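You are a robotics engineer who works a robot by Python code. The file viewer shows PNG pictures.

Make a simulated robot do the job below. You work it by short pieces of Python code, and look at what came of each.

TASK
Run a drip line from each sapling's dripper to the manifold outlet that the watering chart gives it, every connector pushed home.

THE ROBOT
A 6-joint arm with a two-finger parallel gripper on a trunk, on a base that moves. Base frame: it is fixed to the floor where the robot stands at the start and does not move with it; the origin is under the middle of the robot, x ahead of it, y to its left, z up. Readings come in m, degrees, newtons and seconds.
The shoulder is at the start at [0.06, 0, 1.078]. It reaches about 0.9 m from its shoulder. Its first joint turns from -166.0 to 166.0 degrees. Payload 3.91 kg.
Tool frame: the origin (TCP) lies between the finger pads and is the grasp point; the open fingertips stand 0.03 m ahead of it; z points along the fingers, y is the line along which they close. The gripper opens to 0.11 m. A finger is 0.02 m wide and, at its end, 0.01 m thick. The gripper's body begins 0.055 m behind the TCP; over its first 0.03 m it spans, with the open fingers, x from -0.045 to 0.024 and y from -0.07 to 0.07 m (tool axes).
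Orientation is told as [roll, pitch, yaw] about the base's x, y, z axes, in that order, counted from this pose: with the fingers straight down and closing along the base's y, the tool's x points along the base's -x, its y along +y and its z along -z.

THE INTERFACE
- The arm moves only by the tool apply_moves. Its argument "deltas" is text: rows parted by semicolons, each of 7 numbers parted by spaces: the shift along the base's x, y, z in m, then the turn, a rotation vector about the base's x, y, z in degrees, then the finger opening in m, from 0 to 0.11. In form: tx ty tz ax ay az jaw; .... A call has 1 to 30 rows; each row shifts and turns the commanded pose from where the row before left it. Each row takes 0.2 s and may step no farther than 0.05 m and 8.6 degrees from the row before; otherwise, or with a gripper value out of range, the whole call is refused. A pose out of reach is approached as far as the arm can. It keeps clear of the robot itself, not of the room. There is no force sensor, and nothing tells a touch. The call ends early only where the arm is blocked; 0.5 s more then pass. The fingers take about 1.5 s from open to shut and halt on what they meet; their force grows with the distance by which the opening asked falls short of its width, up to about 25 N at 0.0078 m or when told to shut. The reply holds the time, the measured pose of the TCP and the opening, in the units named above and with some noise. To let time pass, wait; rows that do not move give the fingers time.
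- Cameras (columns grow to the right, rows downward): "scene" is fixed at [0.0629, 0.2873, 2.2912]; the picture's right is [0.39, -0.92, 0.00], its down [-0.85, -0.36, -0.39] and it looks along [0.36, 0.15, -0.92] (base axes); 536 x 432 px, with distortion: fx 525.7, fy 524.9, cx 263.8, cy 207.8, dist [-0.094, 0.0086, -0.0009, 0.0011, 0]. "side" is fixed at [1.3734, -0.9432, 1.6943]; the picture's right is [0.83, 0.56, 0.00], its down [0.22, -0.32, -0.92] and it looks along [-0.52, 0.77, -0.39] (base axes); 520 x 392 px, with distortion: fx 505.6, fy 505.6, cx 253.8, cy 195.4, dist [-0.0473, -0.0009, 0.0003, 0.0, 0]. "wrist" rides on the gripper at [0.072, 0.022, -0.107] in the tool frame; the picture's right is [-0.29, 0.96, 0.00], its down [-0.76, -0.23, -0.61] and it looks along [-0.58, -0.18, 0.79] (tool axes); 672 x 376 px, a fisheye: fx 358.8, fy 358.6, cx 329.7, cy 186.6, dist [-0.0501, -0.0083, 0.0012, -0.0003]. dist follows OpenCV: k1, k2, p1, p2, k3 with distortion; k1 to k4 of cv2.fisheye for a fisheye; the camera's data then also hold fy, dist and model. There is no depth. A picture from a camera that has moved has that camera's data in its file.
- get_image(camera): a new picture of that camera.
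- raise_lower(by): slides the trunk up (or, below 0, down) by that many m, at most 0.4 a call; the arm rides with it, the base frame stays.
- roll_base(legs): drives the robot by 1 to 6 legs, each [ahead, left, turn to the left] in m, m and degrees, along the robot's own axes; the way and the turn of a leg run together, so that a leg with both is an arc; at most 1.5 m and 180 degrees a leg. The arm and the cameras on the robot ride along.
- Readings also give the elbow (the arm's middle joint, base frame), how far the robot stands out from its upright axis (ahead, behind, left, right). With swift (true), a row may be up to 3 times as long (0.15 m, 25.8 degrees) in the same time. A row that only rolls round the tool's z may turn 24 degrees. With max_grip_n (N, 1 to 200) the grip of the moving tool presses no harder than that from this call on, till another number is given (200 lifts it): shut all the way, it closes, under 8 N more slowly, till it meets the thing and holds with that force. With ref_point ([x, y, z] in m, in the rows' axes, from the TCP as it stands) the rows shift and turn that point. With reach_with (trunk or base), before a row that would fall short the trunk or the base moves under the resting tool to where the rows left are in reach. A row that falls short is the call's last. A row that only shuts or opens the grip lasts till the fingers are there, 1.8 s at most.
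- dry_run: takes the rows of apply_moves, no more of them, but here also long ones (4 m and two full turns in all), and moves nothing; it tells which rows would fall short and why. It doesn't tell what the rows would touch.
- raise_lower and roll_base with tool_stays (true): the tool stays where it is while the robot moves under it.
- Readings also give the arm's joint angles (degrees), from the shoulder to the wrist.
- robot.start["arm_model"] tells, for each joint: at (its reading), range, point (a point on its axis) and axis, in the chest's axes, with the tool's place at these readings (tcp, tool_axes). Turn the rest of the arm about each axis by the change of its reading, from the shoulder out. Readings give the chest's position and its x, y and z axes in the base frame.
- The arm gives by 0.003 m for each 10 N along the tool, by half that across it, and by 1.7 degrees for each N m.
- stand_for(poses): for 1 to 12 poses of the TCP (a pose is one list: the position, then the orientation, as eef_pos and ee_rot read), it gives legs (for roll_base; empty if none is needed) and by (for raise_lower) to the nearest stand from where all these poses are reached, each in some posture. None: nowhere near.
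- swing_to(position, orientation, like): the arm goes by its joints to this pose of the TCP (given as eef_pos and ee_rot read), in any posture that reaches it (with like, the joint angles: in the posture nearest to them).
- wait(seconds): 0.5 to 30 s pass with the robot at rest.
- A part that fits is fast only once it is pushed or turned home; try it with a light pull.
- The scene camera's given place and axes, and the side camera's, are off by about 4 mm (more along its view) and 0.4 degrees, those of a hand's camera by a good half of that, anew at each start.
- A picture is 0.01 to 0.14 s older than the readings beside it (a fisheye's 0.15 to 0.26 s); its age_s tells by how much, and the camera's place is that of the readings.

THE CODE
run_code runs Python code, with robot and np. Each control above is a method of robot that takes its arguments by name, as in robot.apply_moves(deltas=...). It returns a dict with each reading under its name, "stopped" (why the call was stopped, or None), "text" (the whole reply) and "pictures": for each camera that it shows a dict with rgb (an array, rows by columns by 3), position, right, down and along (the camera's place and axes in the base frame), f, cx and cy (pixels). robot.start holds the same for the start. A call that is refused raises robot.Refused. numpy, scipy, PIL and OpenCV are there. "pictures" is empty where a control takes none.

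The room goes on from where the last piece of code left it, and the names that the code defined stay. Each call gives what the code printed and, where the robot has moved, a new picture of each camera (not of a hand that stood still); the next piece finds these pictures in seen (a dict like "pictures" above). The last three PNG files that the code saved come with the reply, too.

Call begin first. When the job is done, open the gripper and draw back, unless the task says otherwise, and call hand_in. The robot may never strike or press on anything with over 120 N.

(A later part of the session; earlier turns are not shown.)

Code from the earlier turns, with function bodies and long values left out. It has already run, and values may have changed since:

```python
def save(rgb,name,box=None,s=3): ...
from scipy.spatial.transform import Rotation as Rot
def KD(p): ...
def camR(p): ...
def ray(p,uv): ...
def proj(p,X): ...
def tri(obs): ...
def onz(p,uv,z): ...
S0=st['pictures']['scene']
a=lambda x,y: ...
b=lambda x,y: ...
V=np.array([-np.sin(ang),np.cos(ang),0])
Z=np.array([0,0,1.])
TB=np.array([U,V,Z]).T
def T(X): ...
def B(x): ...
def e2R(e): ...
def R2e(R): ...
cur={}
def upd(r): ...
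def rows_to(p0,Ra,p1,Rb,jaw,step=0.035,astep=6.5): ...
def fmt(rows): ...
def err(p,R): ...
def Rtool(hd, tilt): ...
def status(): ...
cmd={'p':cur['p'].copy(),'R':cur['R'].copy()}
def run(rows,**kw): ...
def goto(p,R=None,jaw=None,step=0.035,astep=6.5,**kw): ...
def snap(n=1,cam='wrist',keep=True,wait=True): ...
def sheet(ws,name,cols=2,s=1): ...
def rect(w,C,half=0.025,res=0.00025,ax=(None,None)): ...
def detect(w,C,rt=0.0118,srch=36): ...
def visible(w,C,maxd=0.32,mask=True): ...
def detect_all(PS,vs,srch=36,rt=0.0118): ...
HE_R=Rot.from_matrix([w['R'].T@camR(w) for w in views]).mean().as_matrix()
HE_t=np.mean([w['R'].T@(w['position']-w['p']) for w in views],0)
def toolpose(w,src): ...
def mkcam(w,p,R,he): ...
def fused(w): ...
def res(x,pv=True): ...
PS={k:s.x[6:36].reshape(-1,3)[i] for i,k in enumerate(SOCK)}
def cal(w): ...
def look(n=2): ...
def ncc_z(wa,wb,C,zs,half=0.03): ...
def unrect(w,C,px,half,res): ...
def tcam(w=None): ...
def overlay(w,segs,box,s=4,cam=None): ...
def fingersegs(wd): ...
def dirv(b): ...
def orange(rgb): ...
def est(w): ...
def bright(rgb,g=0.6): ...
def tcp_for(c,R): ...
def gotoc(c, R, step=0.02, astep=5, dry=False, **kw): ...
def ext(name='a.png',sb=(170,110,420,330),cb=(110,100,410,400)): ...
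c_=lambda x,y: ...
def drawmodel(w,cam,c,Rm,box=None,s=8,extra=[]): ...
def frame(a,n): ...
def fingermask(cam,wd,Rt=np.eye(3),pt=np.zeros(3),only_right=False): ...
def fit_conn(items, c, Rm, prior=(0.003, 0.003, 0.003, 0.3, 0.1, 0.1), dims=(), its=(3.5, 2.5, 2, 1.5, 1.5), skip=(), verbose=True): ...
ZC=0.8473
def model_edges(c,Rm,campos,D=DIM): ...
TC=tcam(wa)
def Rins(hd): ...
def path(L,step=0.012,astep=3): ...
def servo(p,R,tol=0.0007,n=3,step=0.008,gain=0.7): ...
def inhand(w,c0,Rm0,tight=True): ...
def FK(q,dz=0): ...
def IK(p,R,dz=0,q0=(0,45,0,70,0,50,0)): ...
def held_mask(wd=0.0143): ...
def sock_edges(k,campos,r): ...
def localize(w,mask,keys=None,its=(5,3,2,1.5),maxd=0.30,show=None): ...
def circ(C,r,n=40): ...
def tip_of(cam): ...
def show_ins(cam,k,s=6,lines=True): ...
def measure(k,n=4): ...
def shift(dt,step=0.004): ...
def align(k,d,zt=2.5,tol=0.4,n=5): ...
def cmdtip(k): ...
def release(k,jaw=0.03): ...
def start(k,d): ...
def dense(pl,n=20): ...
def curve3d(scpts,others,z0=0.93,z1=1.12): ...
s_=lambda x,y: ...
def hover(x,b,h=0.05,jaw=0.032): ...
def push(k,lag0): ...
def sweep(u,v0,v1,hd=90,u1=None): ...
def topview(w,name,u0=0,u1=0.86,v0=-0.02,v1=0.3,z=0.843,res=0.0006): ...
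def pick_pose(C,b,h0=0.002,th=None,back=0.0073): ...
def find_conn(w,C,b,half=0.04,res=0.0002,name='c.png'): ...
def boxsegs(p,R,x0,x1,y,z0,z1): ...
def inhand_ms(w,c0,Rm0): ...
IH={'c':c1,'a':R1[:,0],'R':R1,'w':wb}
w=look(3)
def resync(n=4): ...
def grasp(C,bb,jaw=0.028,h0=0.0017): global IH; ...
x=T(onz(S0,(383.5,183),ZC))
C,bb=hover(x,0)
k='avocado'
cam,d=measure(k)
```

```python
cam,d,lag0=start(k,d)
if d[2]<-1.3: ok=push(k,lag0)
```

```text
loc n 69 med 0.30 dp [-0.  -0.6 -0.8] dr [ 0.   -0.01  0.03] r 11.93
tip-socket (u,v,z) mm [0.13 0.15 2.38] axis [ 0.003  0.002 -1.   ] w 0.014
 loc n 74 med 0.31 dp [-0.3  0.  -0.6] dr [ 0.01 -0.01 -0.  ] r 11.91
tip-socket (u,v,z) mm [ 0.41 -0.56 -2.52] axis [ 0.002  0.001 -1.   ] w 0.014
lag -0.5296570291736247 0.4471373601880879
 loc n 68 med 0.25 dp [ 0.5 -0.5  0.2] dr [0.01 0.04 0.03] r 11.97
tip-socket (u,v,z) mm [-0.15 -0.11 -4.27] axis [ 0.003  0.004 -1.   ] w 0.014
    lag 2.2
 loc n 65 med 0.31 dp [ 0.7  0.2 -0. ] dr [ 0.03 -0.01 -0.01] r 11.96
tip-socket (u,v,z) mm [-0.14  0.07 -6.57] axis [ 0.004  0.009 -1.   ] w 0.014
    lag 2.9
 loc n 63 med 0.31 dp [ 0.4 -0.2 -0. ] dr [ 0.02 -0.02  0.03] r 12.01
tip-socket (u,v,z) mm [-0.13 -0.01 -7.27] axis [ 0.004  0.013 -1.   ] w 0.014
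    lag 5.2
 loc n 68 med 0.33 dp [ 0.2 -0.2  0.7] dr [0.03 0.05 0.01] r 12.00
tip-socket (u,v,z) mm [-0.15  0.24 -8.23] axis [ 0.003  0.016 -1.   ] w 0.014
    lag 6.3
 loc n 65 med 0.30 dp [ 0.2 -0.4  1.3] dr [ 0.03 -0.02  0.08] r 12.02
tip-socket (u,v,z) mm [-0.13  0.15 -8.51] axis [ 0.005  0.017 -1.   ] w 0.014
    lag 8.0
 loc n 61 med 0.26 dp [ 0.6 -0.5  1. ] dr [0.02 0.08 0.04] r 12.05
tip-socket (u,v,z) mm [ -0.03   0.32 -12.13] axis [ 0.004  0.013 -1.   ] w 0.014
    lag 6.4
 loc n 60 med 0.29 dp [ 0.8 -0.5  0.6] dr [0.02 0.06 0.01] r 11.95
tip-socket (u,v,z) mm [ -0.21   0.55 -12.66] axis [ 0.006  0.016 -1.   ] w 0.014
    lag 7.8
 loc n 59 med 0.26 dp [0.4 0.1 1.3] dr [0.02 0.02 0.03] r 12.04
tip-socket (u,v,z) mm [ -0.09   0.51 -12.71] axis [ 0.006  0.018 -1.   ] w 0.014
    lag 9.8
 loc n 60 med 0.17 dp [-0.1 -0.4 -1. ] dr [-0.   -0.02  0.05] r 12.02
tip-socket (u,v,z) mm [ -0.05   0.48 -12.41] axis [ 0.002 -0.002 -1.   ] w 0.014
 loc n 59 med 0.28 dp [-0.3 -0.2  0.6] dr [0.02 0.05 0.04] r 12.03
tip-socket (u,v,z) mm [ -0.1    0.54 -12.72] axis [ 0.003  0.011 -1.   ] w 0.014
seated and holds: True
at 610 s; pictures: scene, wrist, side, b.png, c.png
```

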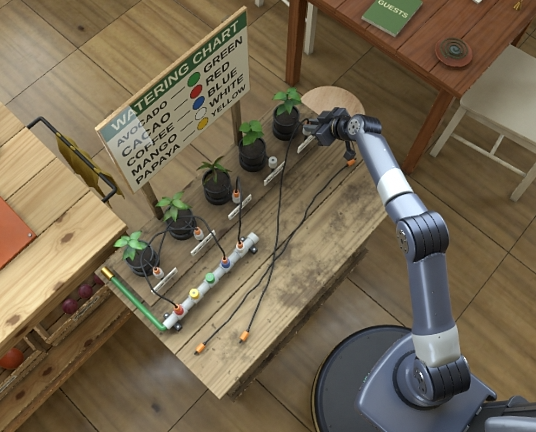

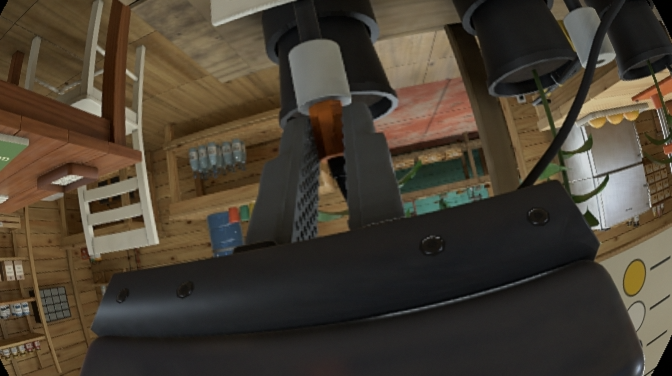

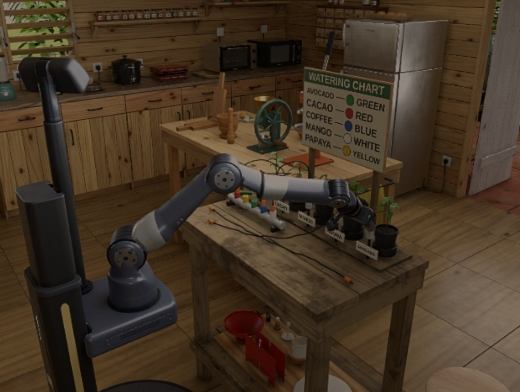

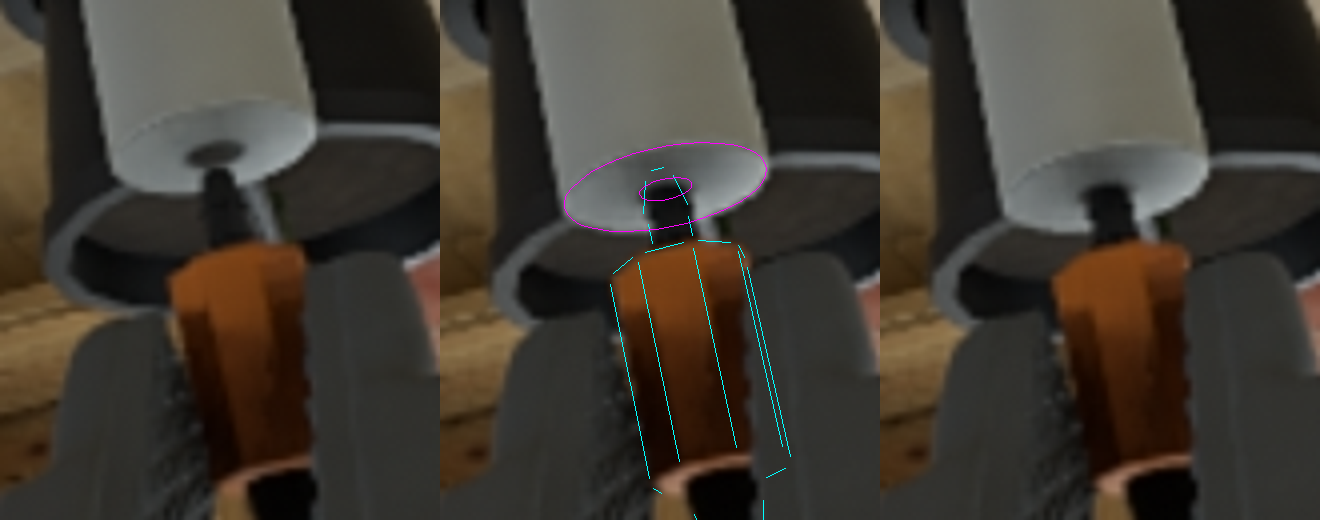

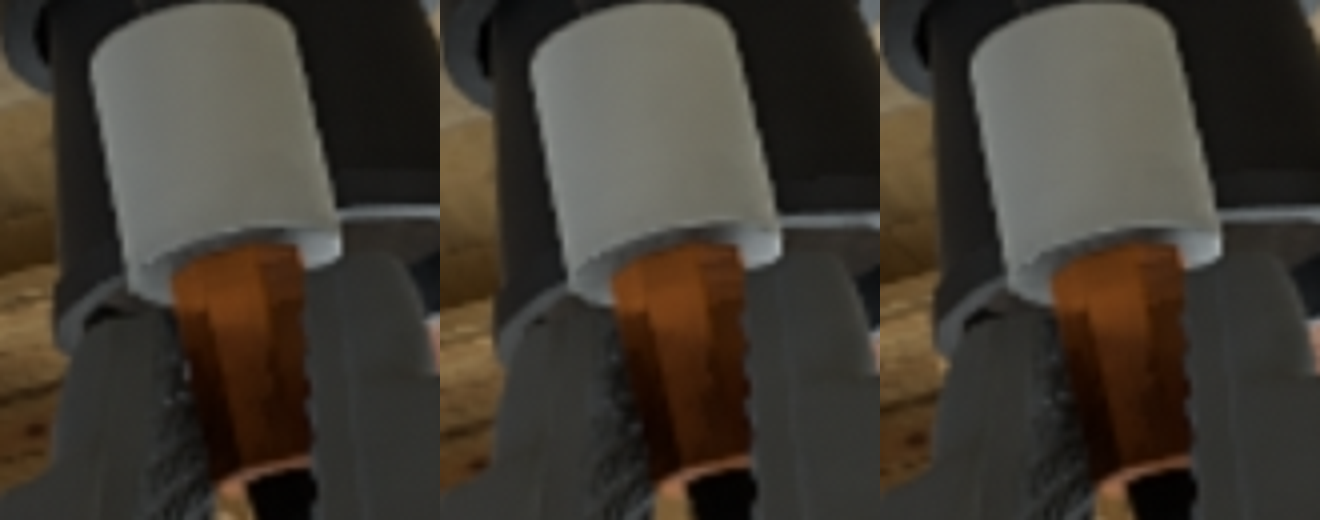

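```python
w=release(k,0.028);save(w['rgb'],'b.png',(240,20,420,200),3)
goto(cmd['p']-dirv(93)*0.10+Z*0.04,step=0.02)
goto(B([0.45,0.04,1.12]),Rtool(75,5),jaw=0.032)
r=upd(robot.raise_lower(by=-0.08));cmd['p']=cmd['p']-Z*0.08;resync()
goto(B([0.24,0.07,1.02]),Rtool(35,-25))
x=T(onz(S0,(244,337),ZC));print(x)
C,bb=hover(x,195);status()
```

```text
resync [ 0.439  -1.127  -0.6211]
[0.159  0.0598 0.8473]
conn [0.1611 0.0651 0.8473] head 189.25 width 16.8 len 27.4
t 628.6 tcp(table) [0.1795 0.067  0.9217] rot [0.1, 45.1, -4.9] w 0.0321 q [-9.0, 33.9, 0.0, 77.5, 46.0, 78.2, 71.2]
at 629 s; pictures: scene, wrist, side, b.png, c.png
```

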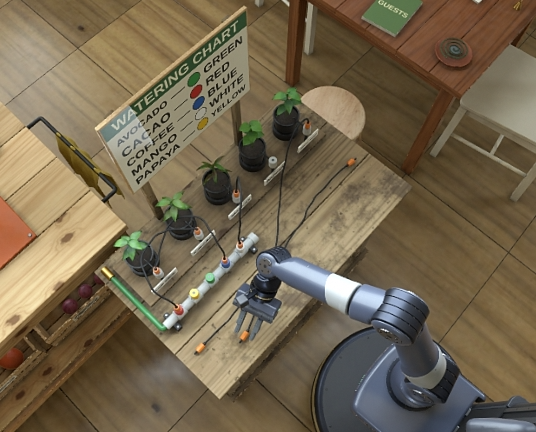

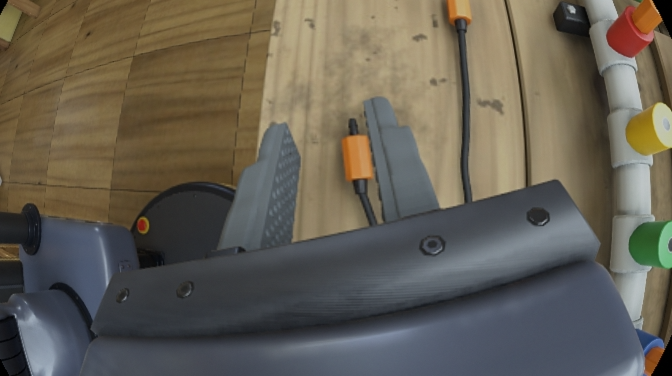

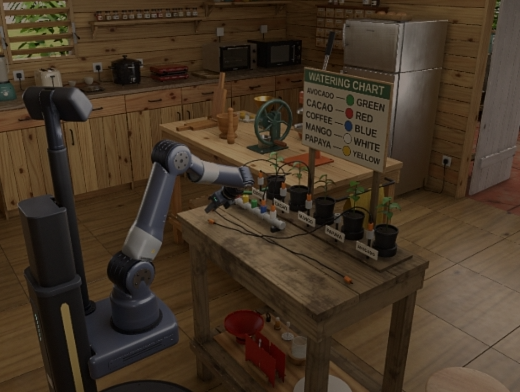

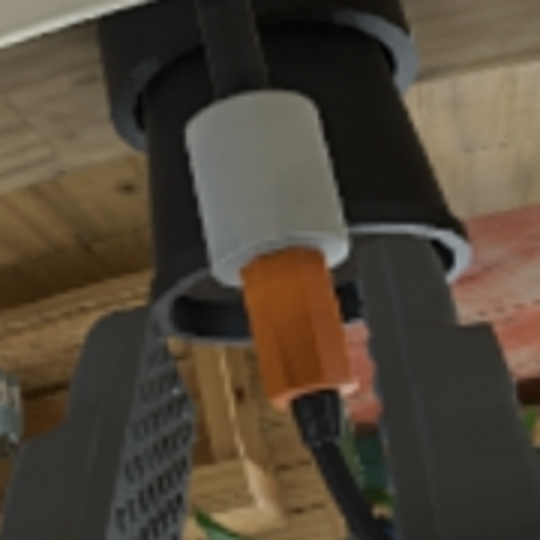

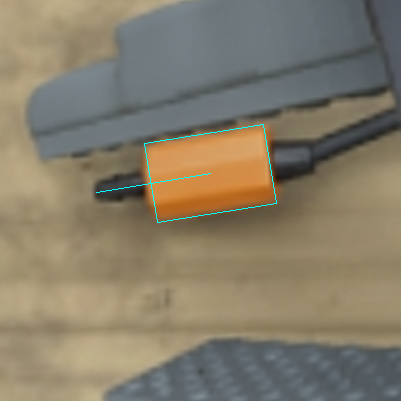

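```python
wa,wb=grasp(C,bb,jaw=0.028)
k='green'
ok=path([([0.17,0.07,0.89],10,-45),([0.19,0.11,0.955],30,-5),([0.20,0.165,0.96],60,28)],0.012,4)
gotoc(PS[k]+Z*(0.0244+0.016)-V*0.025,Rins(87),step=0.01,astep=4)
gotoc(PS[k]+Z*(0.0244+0.010),Rins(87),step=0.006)
cam,d=measure(k);inhand(cam,IH['c'],IH['R'])
sheet([show_ins(cam,k,4),show_ins(cam,k,4,lines=False)],'c.png');sd,sc=ext(sb=(150,120,400,330));status()
```

```text
conn [0.162  0.0657 0.8473] head 189.25 width 16.6 len 27.8
servo err [0.7786 0.0928 1.2312] [-0.0564 -0.0807  0.1486]
at grasp [-0.4834  0.1321  0.2023]
width 0.0146
prior [-0.0025 -0.0002  0.0302] [0.7078 0.     0.7064]
n 85 rms 0.33 d(a,n,s)mm [1.0333 0.0261 0.0411] roll,yaw,pitch [6.7659 0.0508 0.1891] sd [0.0767 0.143  0.0672] [0.4122 0.1375 0.281 ] {}
in hand [-0.0017 -0.0002  0.0309] [ 0.71   -0.0013  0.7042]
 loc n 181 med 0.29 dp [-1.   0.1 -0.4] dr [ 0.05 -0.13  0.04] r 11.89
tip-socket (u,v,z) mm [-1.06  0.09  9.64] axis [ 0.005  0.002 -1.   ] w 0.0146
n 78 rms 0.44 d(a,n,s)mm [-0.1215  0.0046  0.0114] roll,yaw,pitch [-0.4354 -0.4808  0.1888] sd [0.0776 0.1456 0.0571] [0.4558 0.1488 0.2883] {}
t 645.6 tcp(table) [0.207  0.2123 0.9649] rot [-0.1, -45.4, 66.9] w 0.0146 q [-24.1, 31.6, 0.0, 73.3, -33.2, 38.3, 48.0]
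at 646 s; pictures: scene, wrist, side, b.png, c.png, a.png
```

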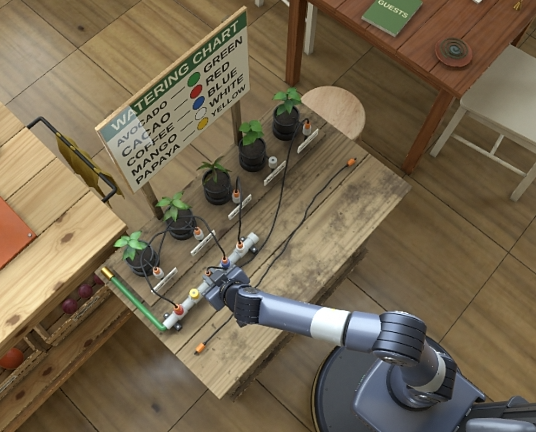

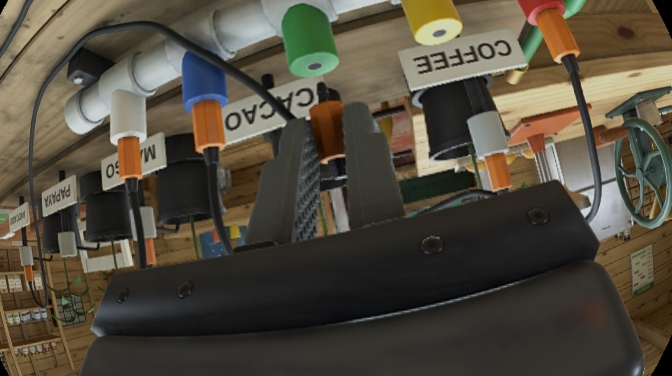

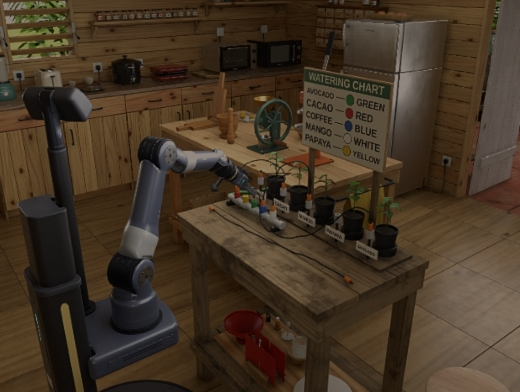

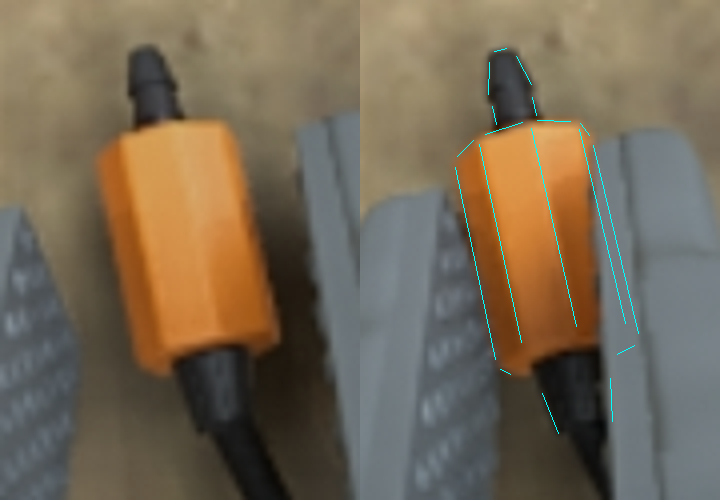

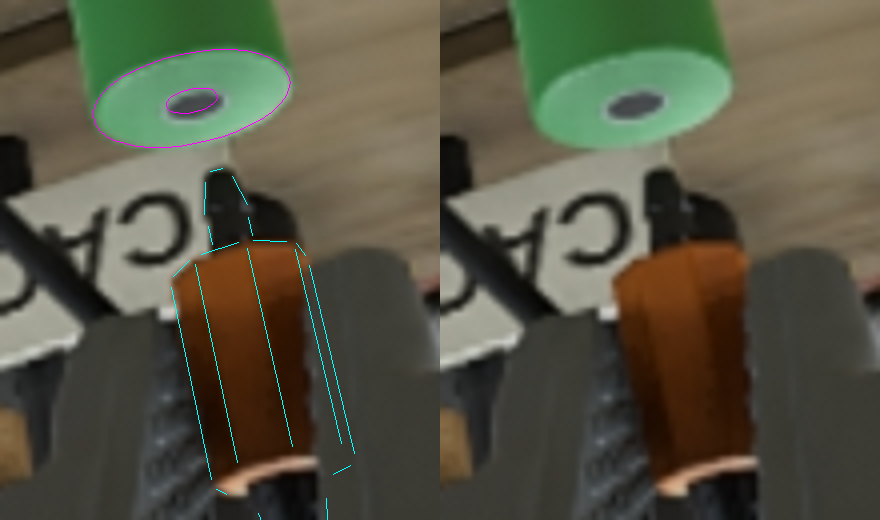

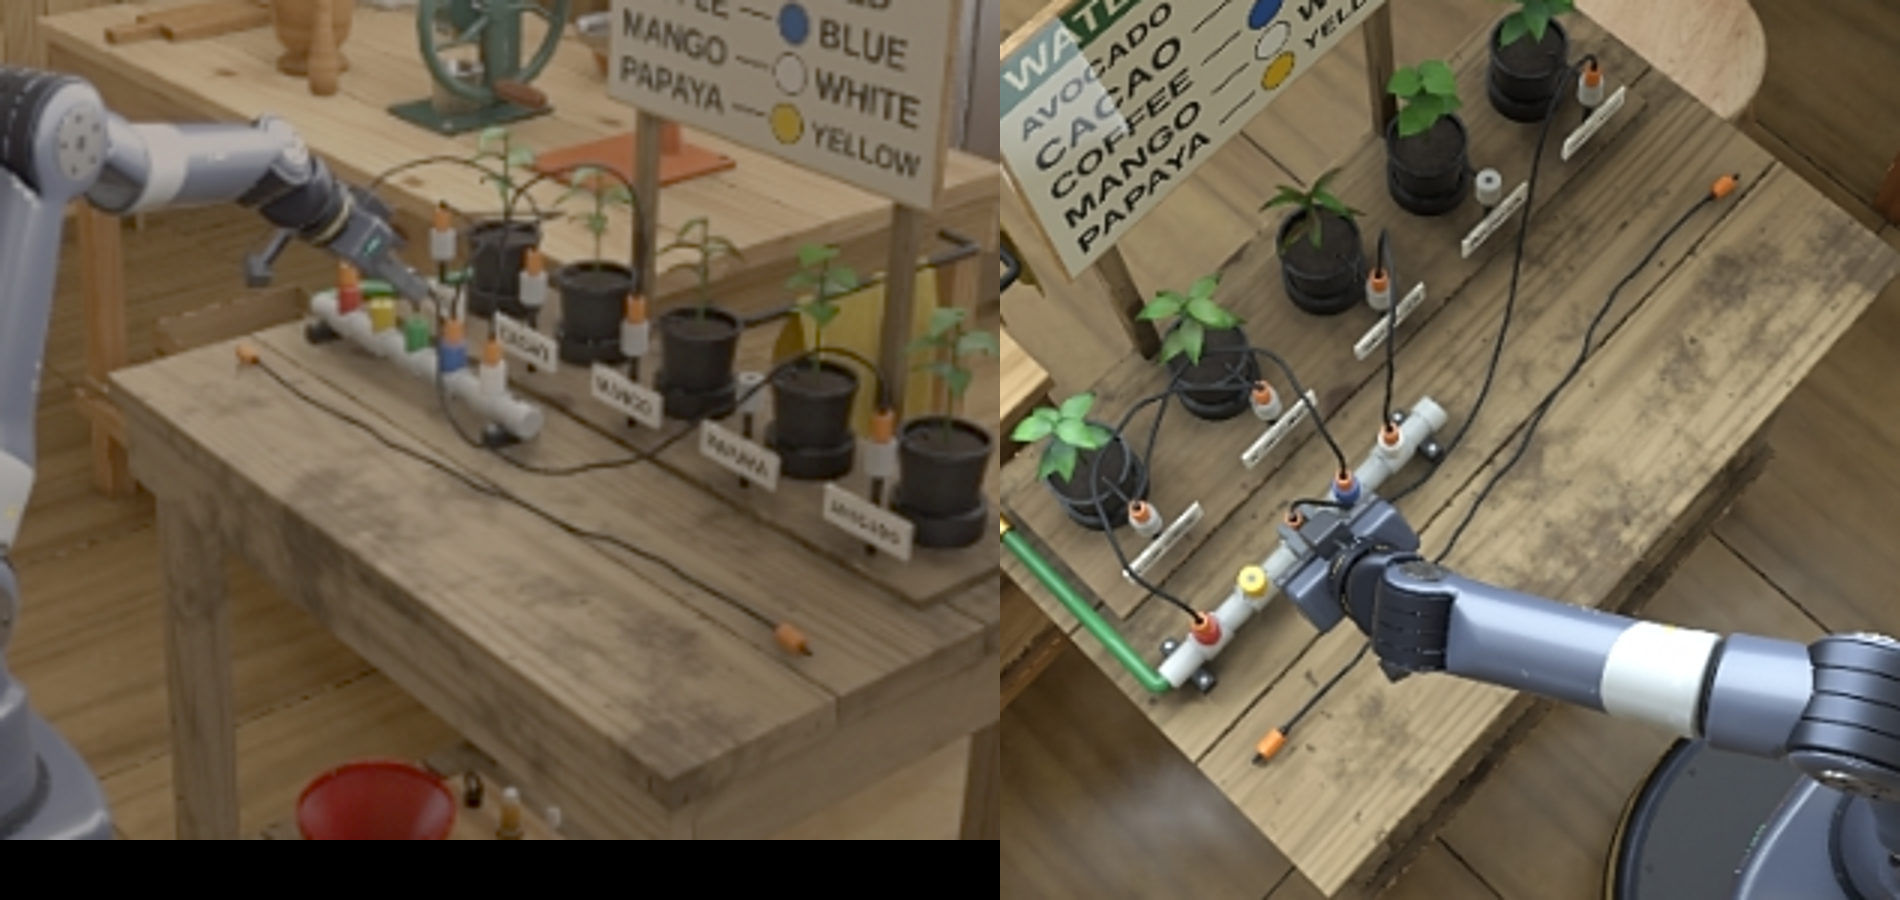

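```python
cam,d,lag0=start(k,d)
if d[2]<-1.3: ok=push(k,lag0)
```

```text
loc n 186 med 0.36 dp [0.2 0.2 0.4] dr [-0.04 -0.13  0.03] r 11.82
tip-socket (u,v,z) mm [ 0.26 -0.14  3.11] axis [ 0.004  0.    -1.   ] w 0.0146
 loc n 182 med 0.41 dp [-0.3  0.7  0.4] dr [-0.08 -0.04  0.07] r 11.81
tip-socket (u,v,z) mm [ 0.28  0.14 -2.64] axis [ 0.002  0.001 -1.   ] w 0.0146
lag 0.25493428037448584 1.1124356929270718
 loc n 186 med 0.45 dp [-0.5  0.4  1. ] dr [-0.09 -0.04  0.06] r 11.82
tip-socket (u,v,z) mm [ 0.29  0.05 -5.33] axis [-0.001  0.002 -1.   ] w 0.0146
    lag 1.2
 loc n 184 med 0.45 dp [-0.1 -0.5  1.1] dr [-0.28 -0.09 -0.  ] r 11.75
tip-socket (u,v,z) mm [ 0.28 -0.03 -6.57] axis [ 0.002 -0.    -1.   ] w 0.0146
    lag 2.9
 loc n 186 med 0.48 dp [ 0.4 -0.2  0.7] dr [-0.22 -0.12  0.03] r 11.76
tip-socket (u,v,z) mm [ 0.21  0.14 -7.61] axis [ 0.002  0.004 -1.   ] w 0.0146
    lag 4.9
 loc n 182 med 0.39 dp [-0.3  0.5  1.3] dr [-0.27 -0.14 -0.03] r 11.84
tip-socket (u,v,z) mm [ 0.1  -0.   -8.25] axis [ 0.002  0.005 -1.   ] w 0.0146
    lag 6.3
 loc n 178 med 0.43 dp [-0.2 -0.1  1.1] dr [-0.32 -0.14  0.02] r 11.83
tip-socket (u,v,z) mm [  0.12  -0.09 -11.64] axis [ 0.002  0.002 -1.   ] w 0.0146
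    lag 4.9
 loc n 174 med 0.42 dp [0.5 0.  0.9] dr [-0.24 -0.11 -0.02] r 11.78
tip-socket (u,v,z) mm [  0.14  -0.08 -12.13] axis [ 0.002  0.007 -1.   ] w 0.0146
    lag 6.4
 loc n 177 med 0.44 dp [0.2 0.2 1.3] dr [-0.24 -0.12  0.03] r 11.74
tip-socket (u,v,z) mm [  0.17  -0.05 -12.16] axis [ 0.001  0.012 -1.   ] w 0.0146
    lag 8.3
 loc n 171 med 0.46 dp [ 0.3 -0.  -0.6] dr [-0.06 -0.1   0.01] r 11.73
tip-socket (u,v,z) mm [  0.23   0.1  -12.13] axis [ 0.002 -0.007 -1.   ] w 0.0146
 loc n 171 med 0.46 dp [ 0.2 -0.1  1.1] dr [-0.28 -0.16 -0.  ] r 11.78
tip-socket (u,v,z) mm [  0.13   0.19 -12.3 ] axis [ 0.003  0.002 -1.   ] w 0.0146
seated and holds: True
at 661 s; pictures: scene, wrist, side, b.png, c.png
```

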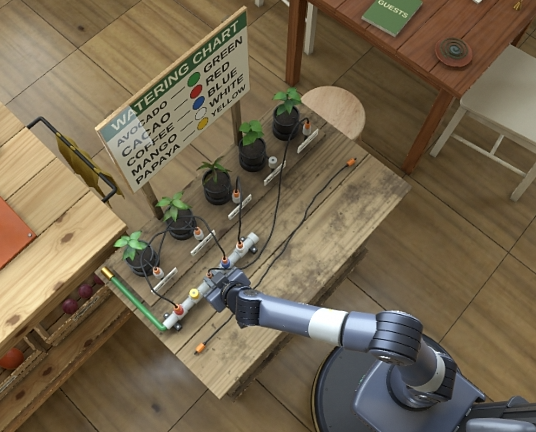

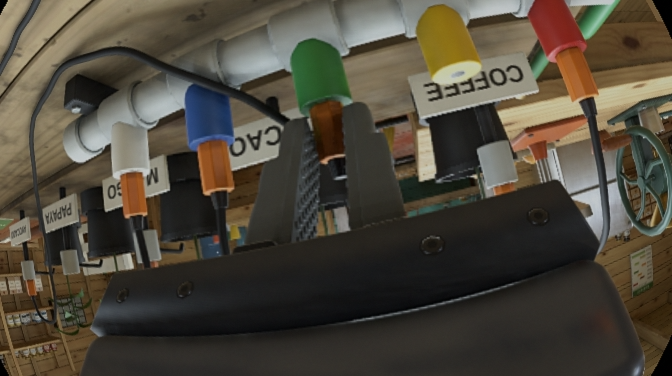

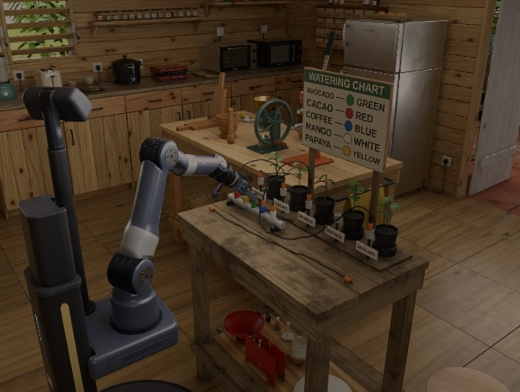

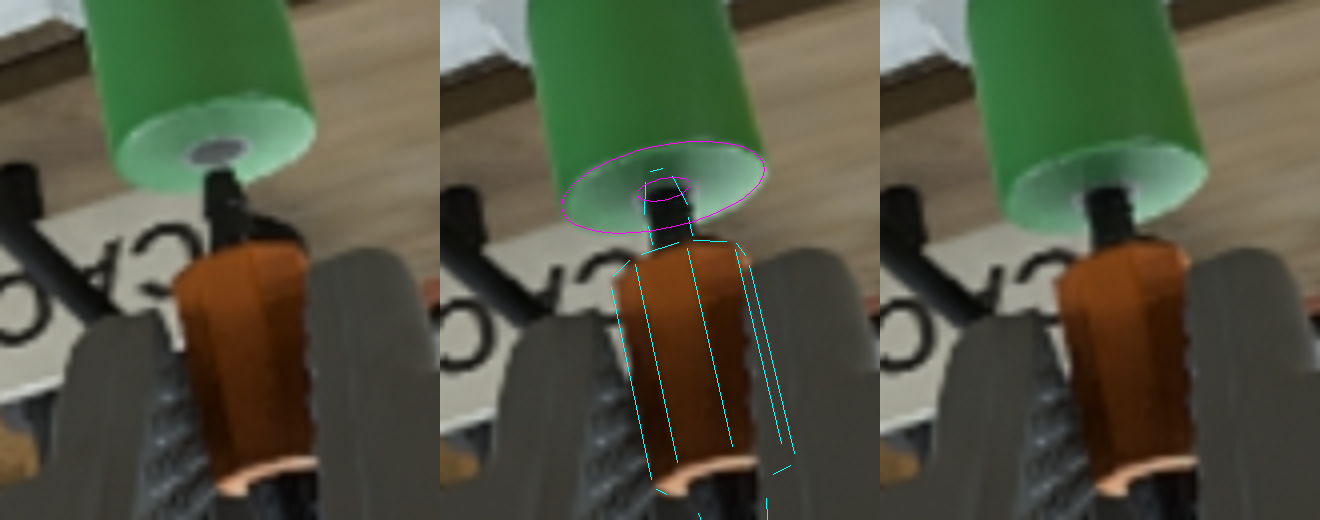

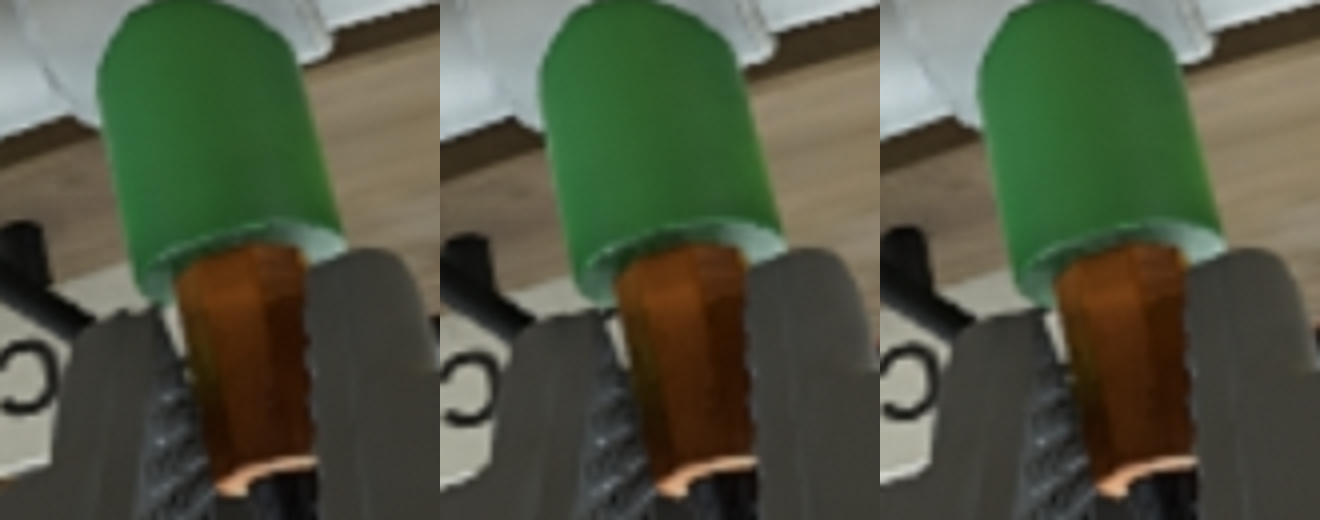

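```python
w=release(k,0.026);save(w['rgb'],'b.png',(240,20,420,200),3)
goto(B([0.17,0.10,1.02]),Rtool(60,15),jaw=0.032)
goto(B([0.10,0.12,0.98]),Rtool(15,-30))
C,bb=hover([0.054,0.133],180);status()
```

```text
conn [0.0568 0.1302 0.8473] head 179.5 width 16.4 len 27.6
t 670.1 tcp(table) [0.0744 0.1346 0.9184] rot [0.2, 44.8, -19.7] w 0.0323 q [-19.0, 42.2, 0.0, 64.4, 47.4, 64.2, 91.9]
at 670 s; pictures: scene, wrist, side, b.png, c.png
```

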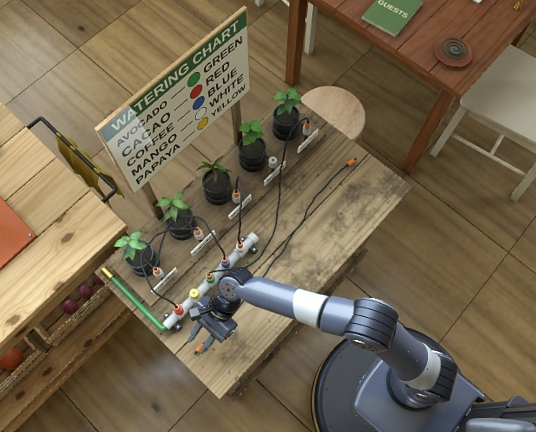

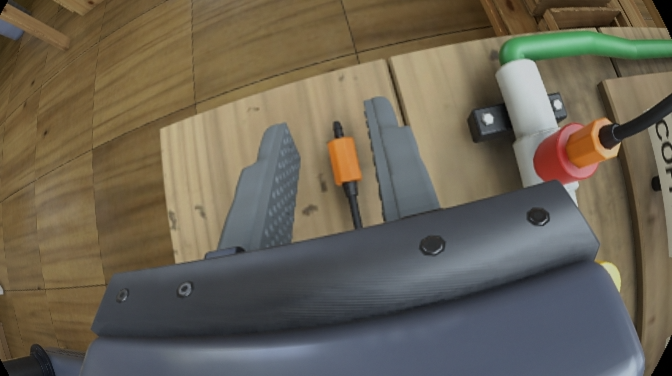

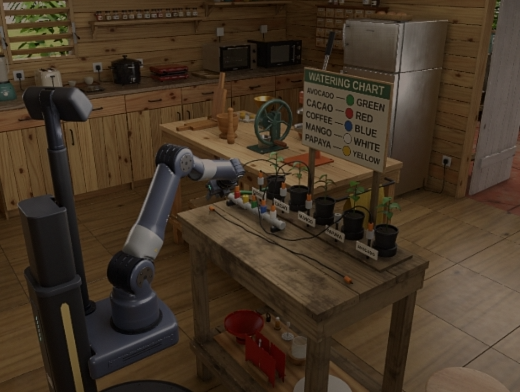

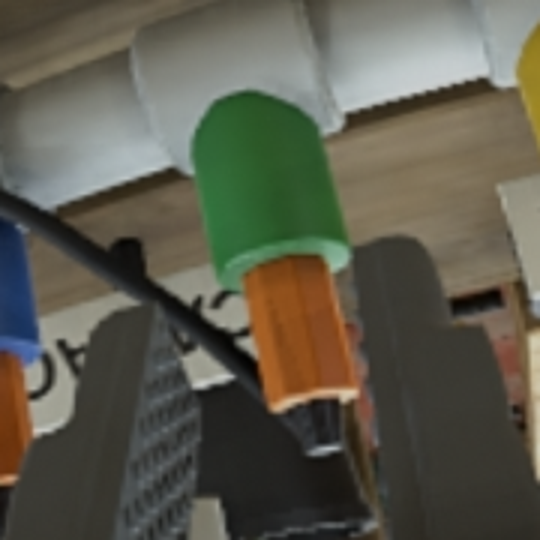

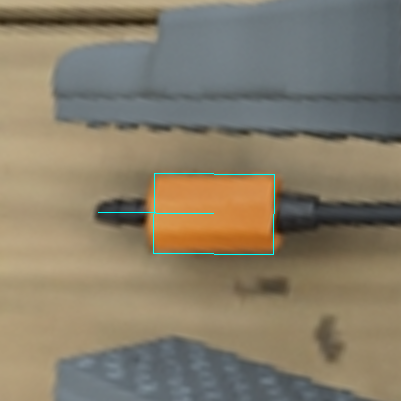

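```python
wa,wb=grasp(C,bb,jaw=0.028)
k='yellow'
ok=path([([0.06,0.125,0.89],0,-45),([0.105,0.12,0.955],25,-5),([0.135,0.16,0.96],60,28)],0.012,4)
gotoc(PS[k]+Z*(0.0244+0.016)-V*0.025,Rins(90),step=0.01,astep=4)
gotoc(PS[k]+Z*(0.0244+0.010),Rins(90),step=0.006)
cam,d=measure(k);inhand(cam,IH['c'],IH['R'])
sheet([show_ins(cam,k,4),show_ins(cam,k,4,lines=False)],'c.png');status()
```

```text
conn [0.058  0.1309 0.8473] head 179.5 width 16.3 len 28.1
servo err [0.0964 1.0387 0.5912] [ 0.0004 -0.1187  0.2728]
at grasp [-0.5102 -0.4242  0.4705]
width 0.0145
prior [-0.0022 -0.0002  0.0304] [0.7085 0.     0.7057]
n 81 rms 0.31 d(a,n,s)mm [ 0.9262 -0.0099  0.0845] roll,yaw,pitch [-24.9435   0.2722   0.5142] sd [0.087  0.1438 0.0995] [0.4081 0.2712 0.2674] {}
in hand [-0.0015 -0.0001  0.0311] [ 0.7117 -0.0089  0.7024]
 loc n 185 med 0.37 dp [ 0.8  0.5 -0.3] dr [-0.04 -0.21 -0.  ] r 11.90
tip-socket (u,v,z) mm [-0.04  0.5   9.61] axis [ 0.008 -0.006 -1.   ] w 0.0145
n 83 rms 0.42 d(a,n,s)mm [ 0.0505 -0.152  -0.0902] roll,yaw,pitch [-1.8339 -0.7436  0.2048] sd [0.1133 0.1375 0.2268] [0.4888 0.3745 0.2384] {}
t 688.2 tcp(table) [0.1465 0.2136 0.9657] rot [0.3, -45.0, 69.6] w 0.0145 q [-29.2, 35.2, 0.0, 67.7, -32.8, 41.1, 48.6]
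at 688 s; pictures: scene, wrist, side, b.png, c.png
```

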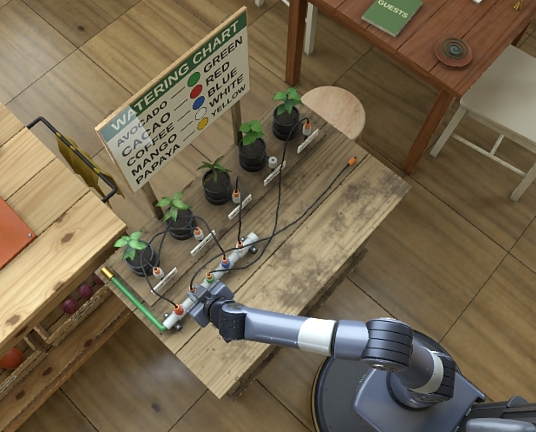

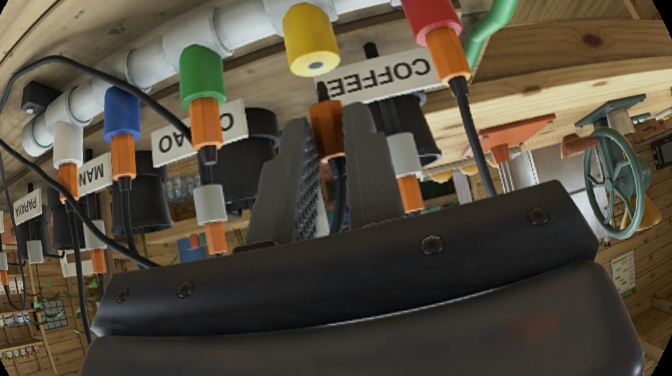

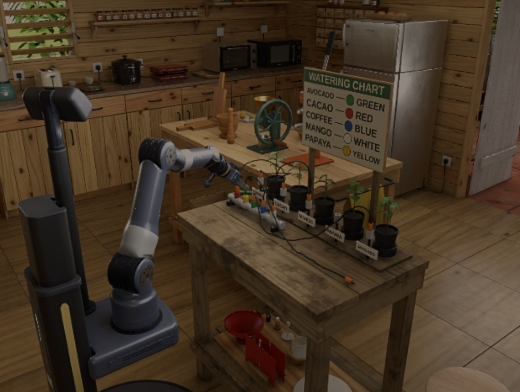

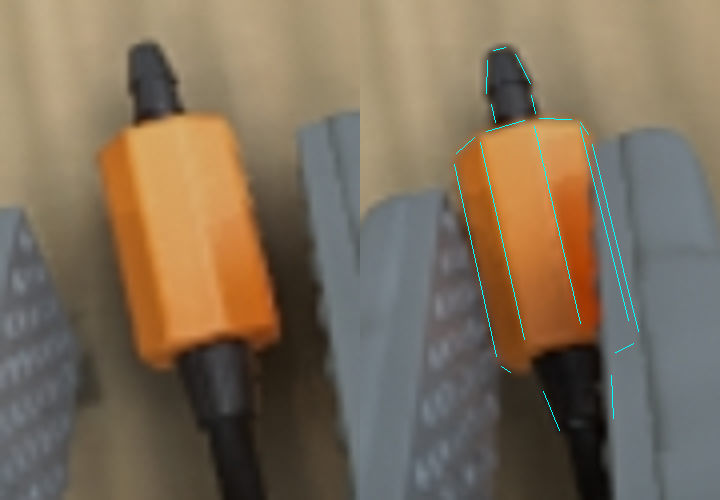

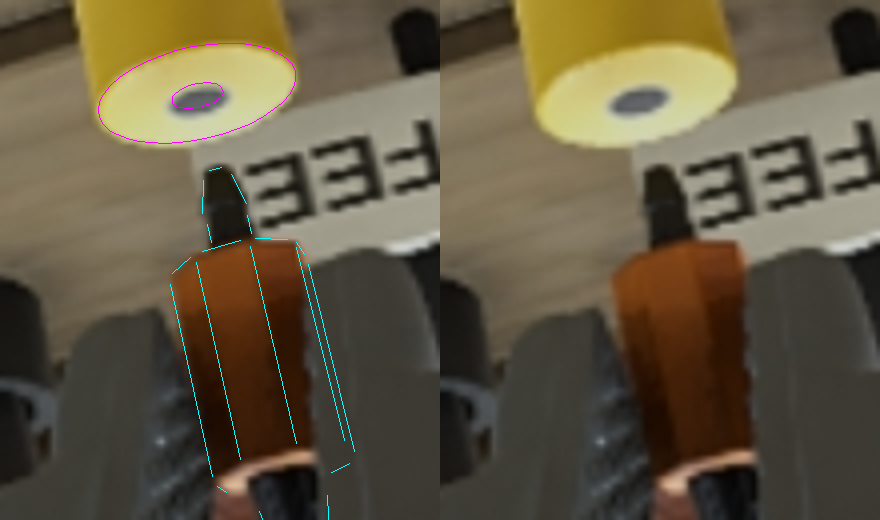

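```python
cam,d,lag0=start(k,d)
if d[2]<-1.3: ok=push(k,lag0)
```

```text
loc n 180 med 0.40 dp [0.2 0.4 0.2] dr [-0.05 -0.22 -0.02] r 11.74
tip-socket (u,v,z) mm [-0.04 -0.17  2.93] axis [ 0.008 -0.006 -1.   ] w 0.0145
 loc n 175 med 0.47 dp [-0.4  1.   0. ] dr [-0.17 -0.17 -0.05] r 11.76
tip-socket (u,v,z) mm [ 0.06  0.75 -3.07] axis [ 0.007 -0.006 -1.   ] w 0.0145
lag 0.04029955322604195 0.46836248690307336
 loc n 167 med 0.54 dp [-0.   0.7  0.2] dr [-0.01  0.08 -0.17] r 11.73
tip-socket (u,v,z) mm [-0.06  0.85 -5.18] axis [ 0.005  0.001 -1.   ] w 0.0145
    lag 1.3
 loc n 180 med 0.44 dp [0.2 0.8 0.1] dr [-0.12 -0.21 -0.04] r 11.81
tip-socket (u,v,z) mm [ 0.19  0.76 -6.14] axis [ 0.01  0.   -1.  ] w 0.0145
    lag 3.4
 loc n 161 med 0.49 dp [0.5 0.6 0.4] dr [-0.12  0.12 -0.2 ] r 11.56
tip-socket (u,v,z) mm [ 0.01  0.26 -8.02] axis [ 0.002  0.004 -1.   ] w 0.0145
    lag 4.5
 loc n 159 med 0.49 dp [0.9 0.8 0.6] dr [-0.01  0.05 -0.21] r 11.65
tip-socket (u,v,z) mm [-0.02  0.61 -8.88] axis [ 0.003  0.007 -1.   ] w 0.0145
    lag 5.6
 loc n 180 med 0.46 dp [0.2 0.1 0.9] dr [-0.4  -0.11 -0.07] r 11.86
tip-socket (u,v,z) mm [  0.28   0.44 -12.12] axis [ 0.005 -0.001 -1.   ] w 0.0145
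    lag 4.4
 loc n 180 med 0.50 dp [-0.4  0.2  0.8] dr [-0.4  -0.06 -0.04] r 11.85
tip-socket (u,v,z) mm [  0.25   0.61 -12.24] axis [ 0.005  0.002 -1.   ] w 0.0145
    lag 6.3
 loc n 157 med 0.39 dp [0.3 0.7 0.2] dr [-0.03 -0.14 -0.07] r 11.87
tip-socket (u,v,z) mm [  0.26   0.6  -12.04] axis [ 0.007 -0.007 -1.   ] w 0.0145
 loc n 141 med 0.46 dp [0.5 0.5 0.3] dr [-0.03  0.22 -0.1 ] r 11.74
tip-socket (u,v,z) mm [ -0.09   0.75 -13.26] axis [-0.001  0.006 -1.   ] w 0.0145
seated and holds: True
at 702 s; pictures: scene, wrist, side, b.png, c.png
```

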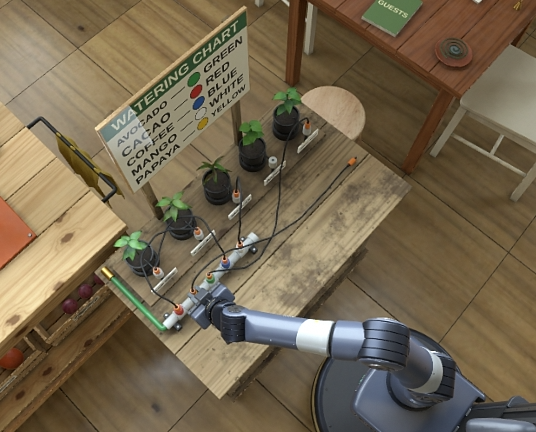

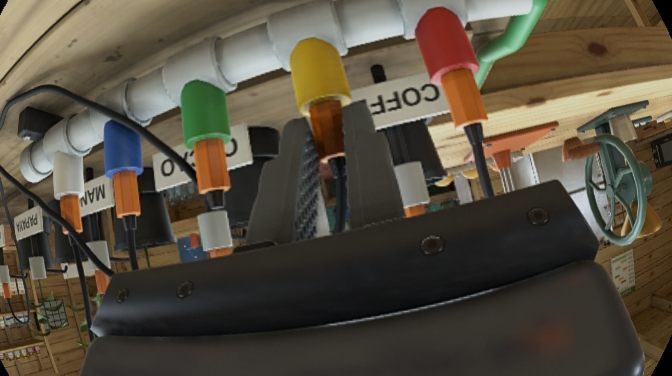

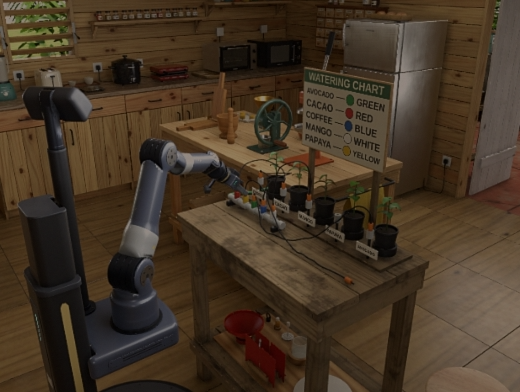

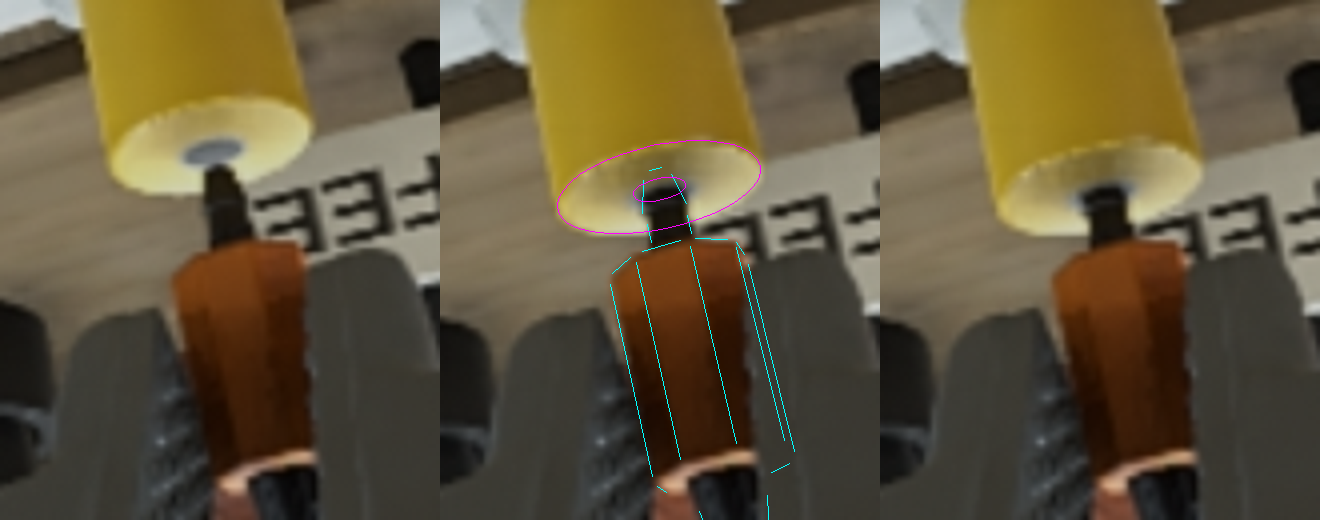

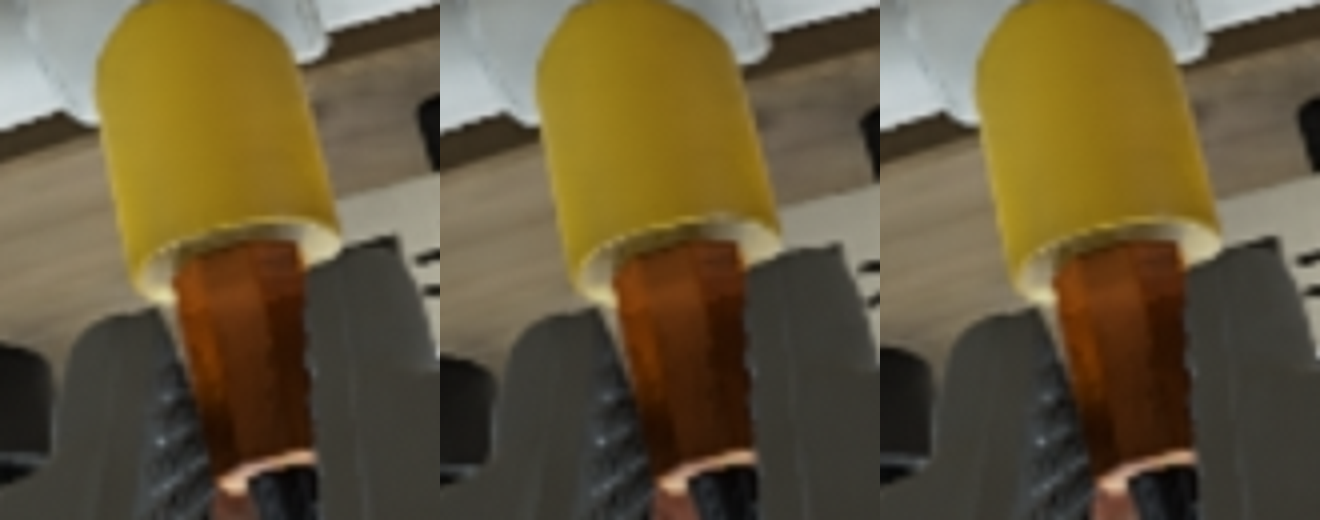

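```python
w=release(k,0.026);save(w['rgb'],'b.png',(240,20,420,200),3)
goto(B([0.17,0.06,1.06]),Rtool(90,30),jaw=0.11)
sd,sc=ext(sb=(150,120,400,330))
goto(B([0.57,0.14,1.08]),Rtool(90,20));w1=look(3)
goto(B([0.72,0.13,1.05]),Rtool(130,5));w2=look(3)
sheet([w1,w2],'c.png')
```

```text
at 714 s; pictures: scene, wrist, side, b.png, a.png, c.png
```

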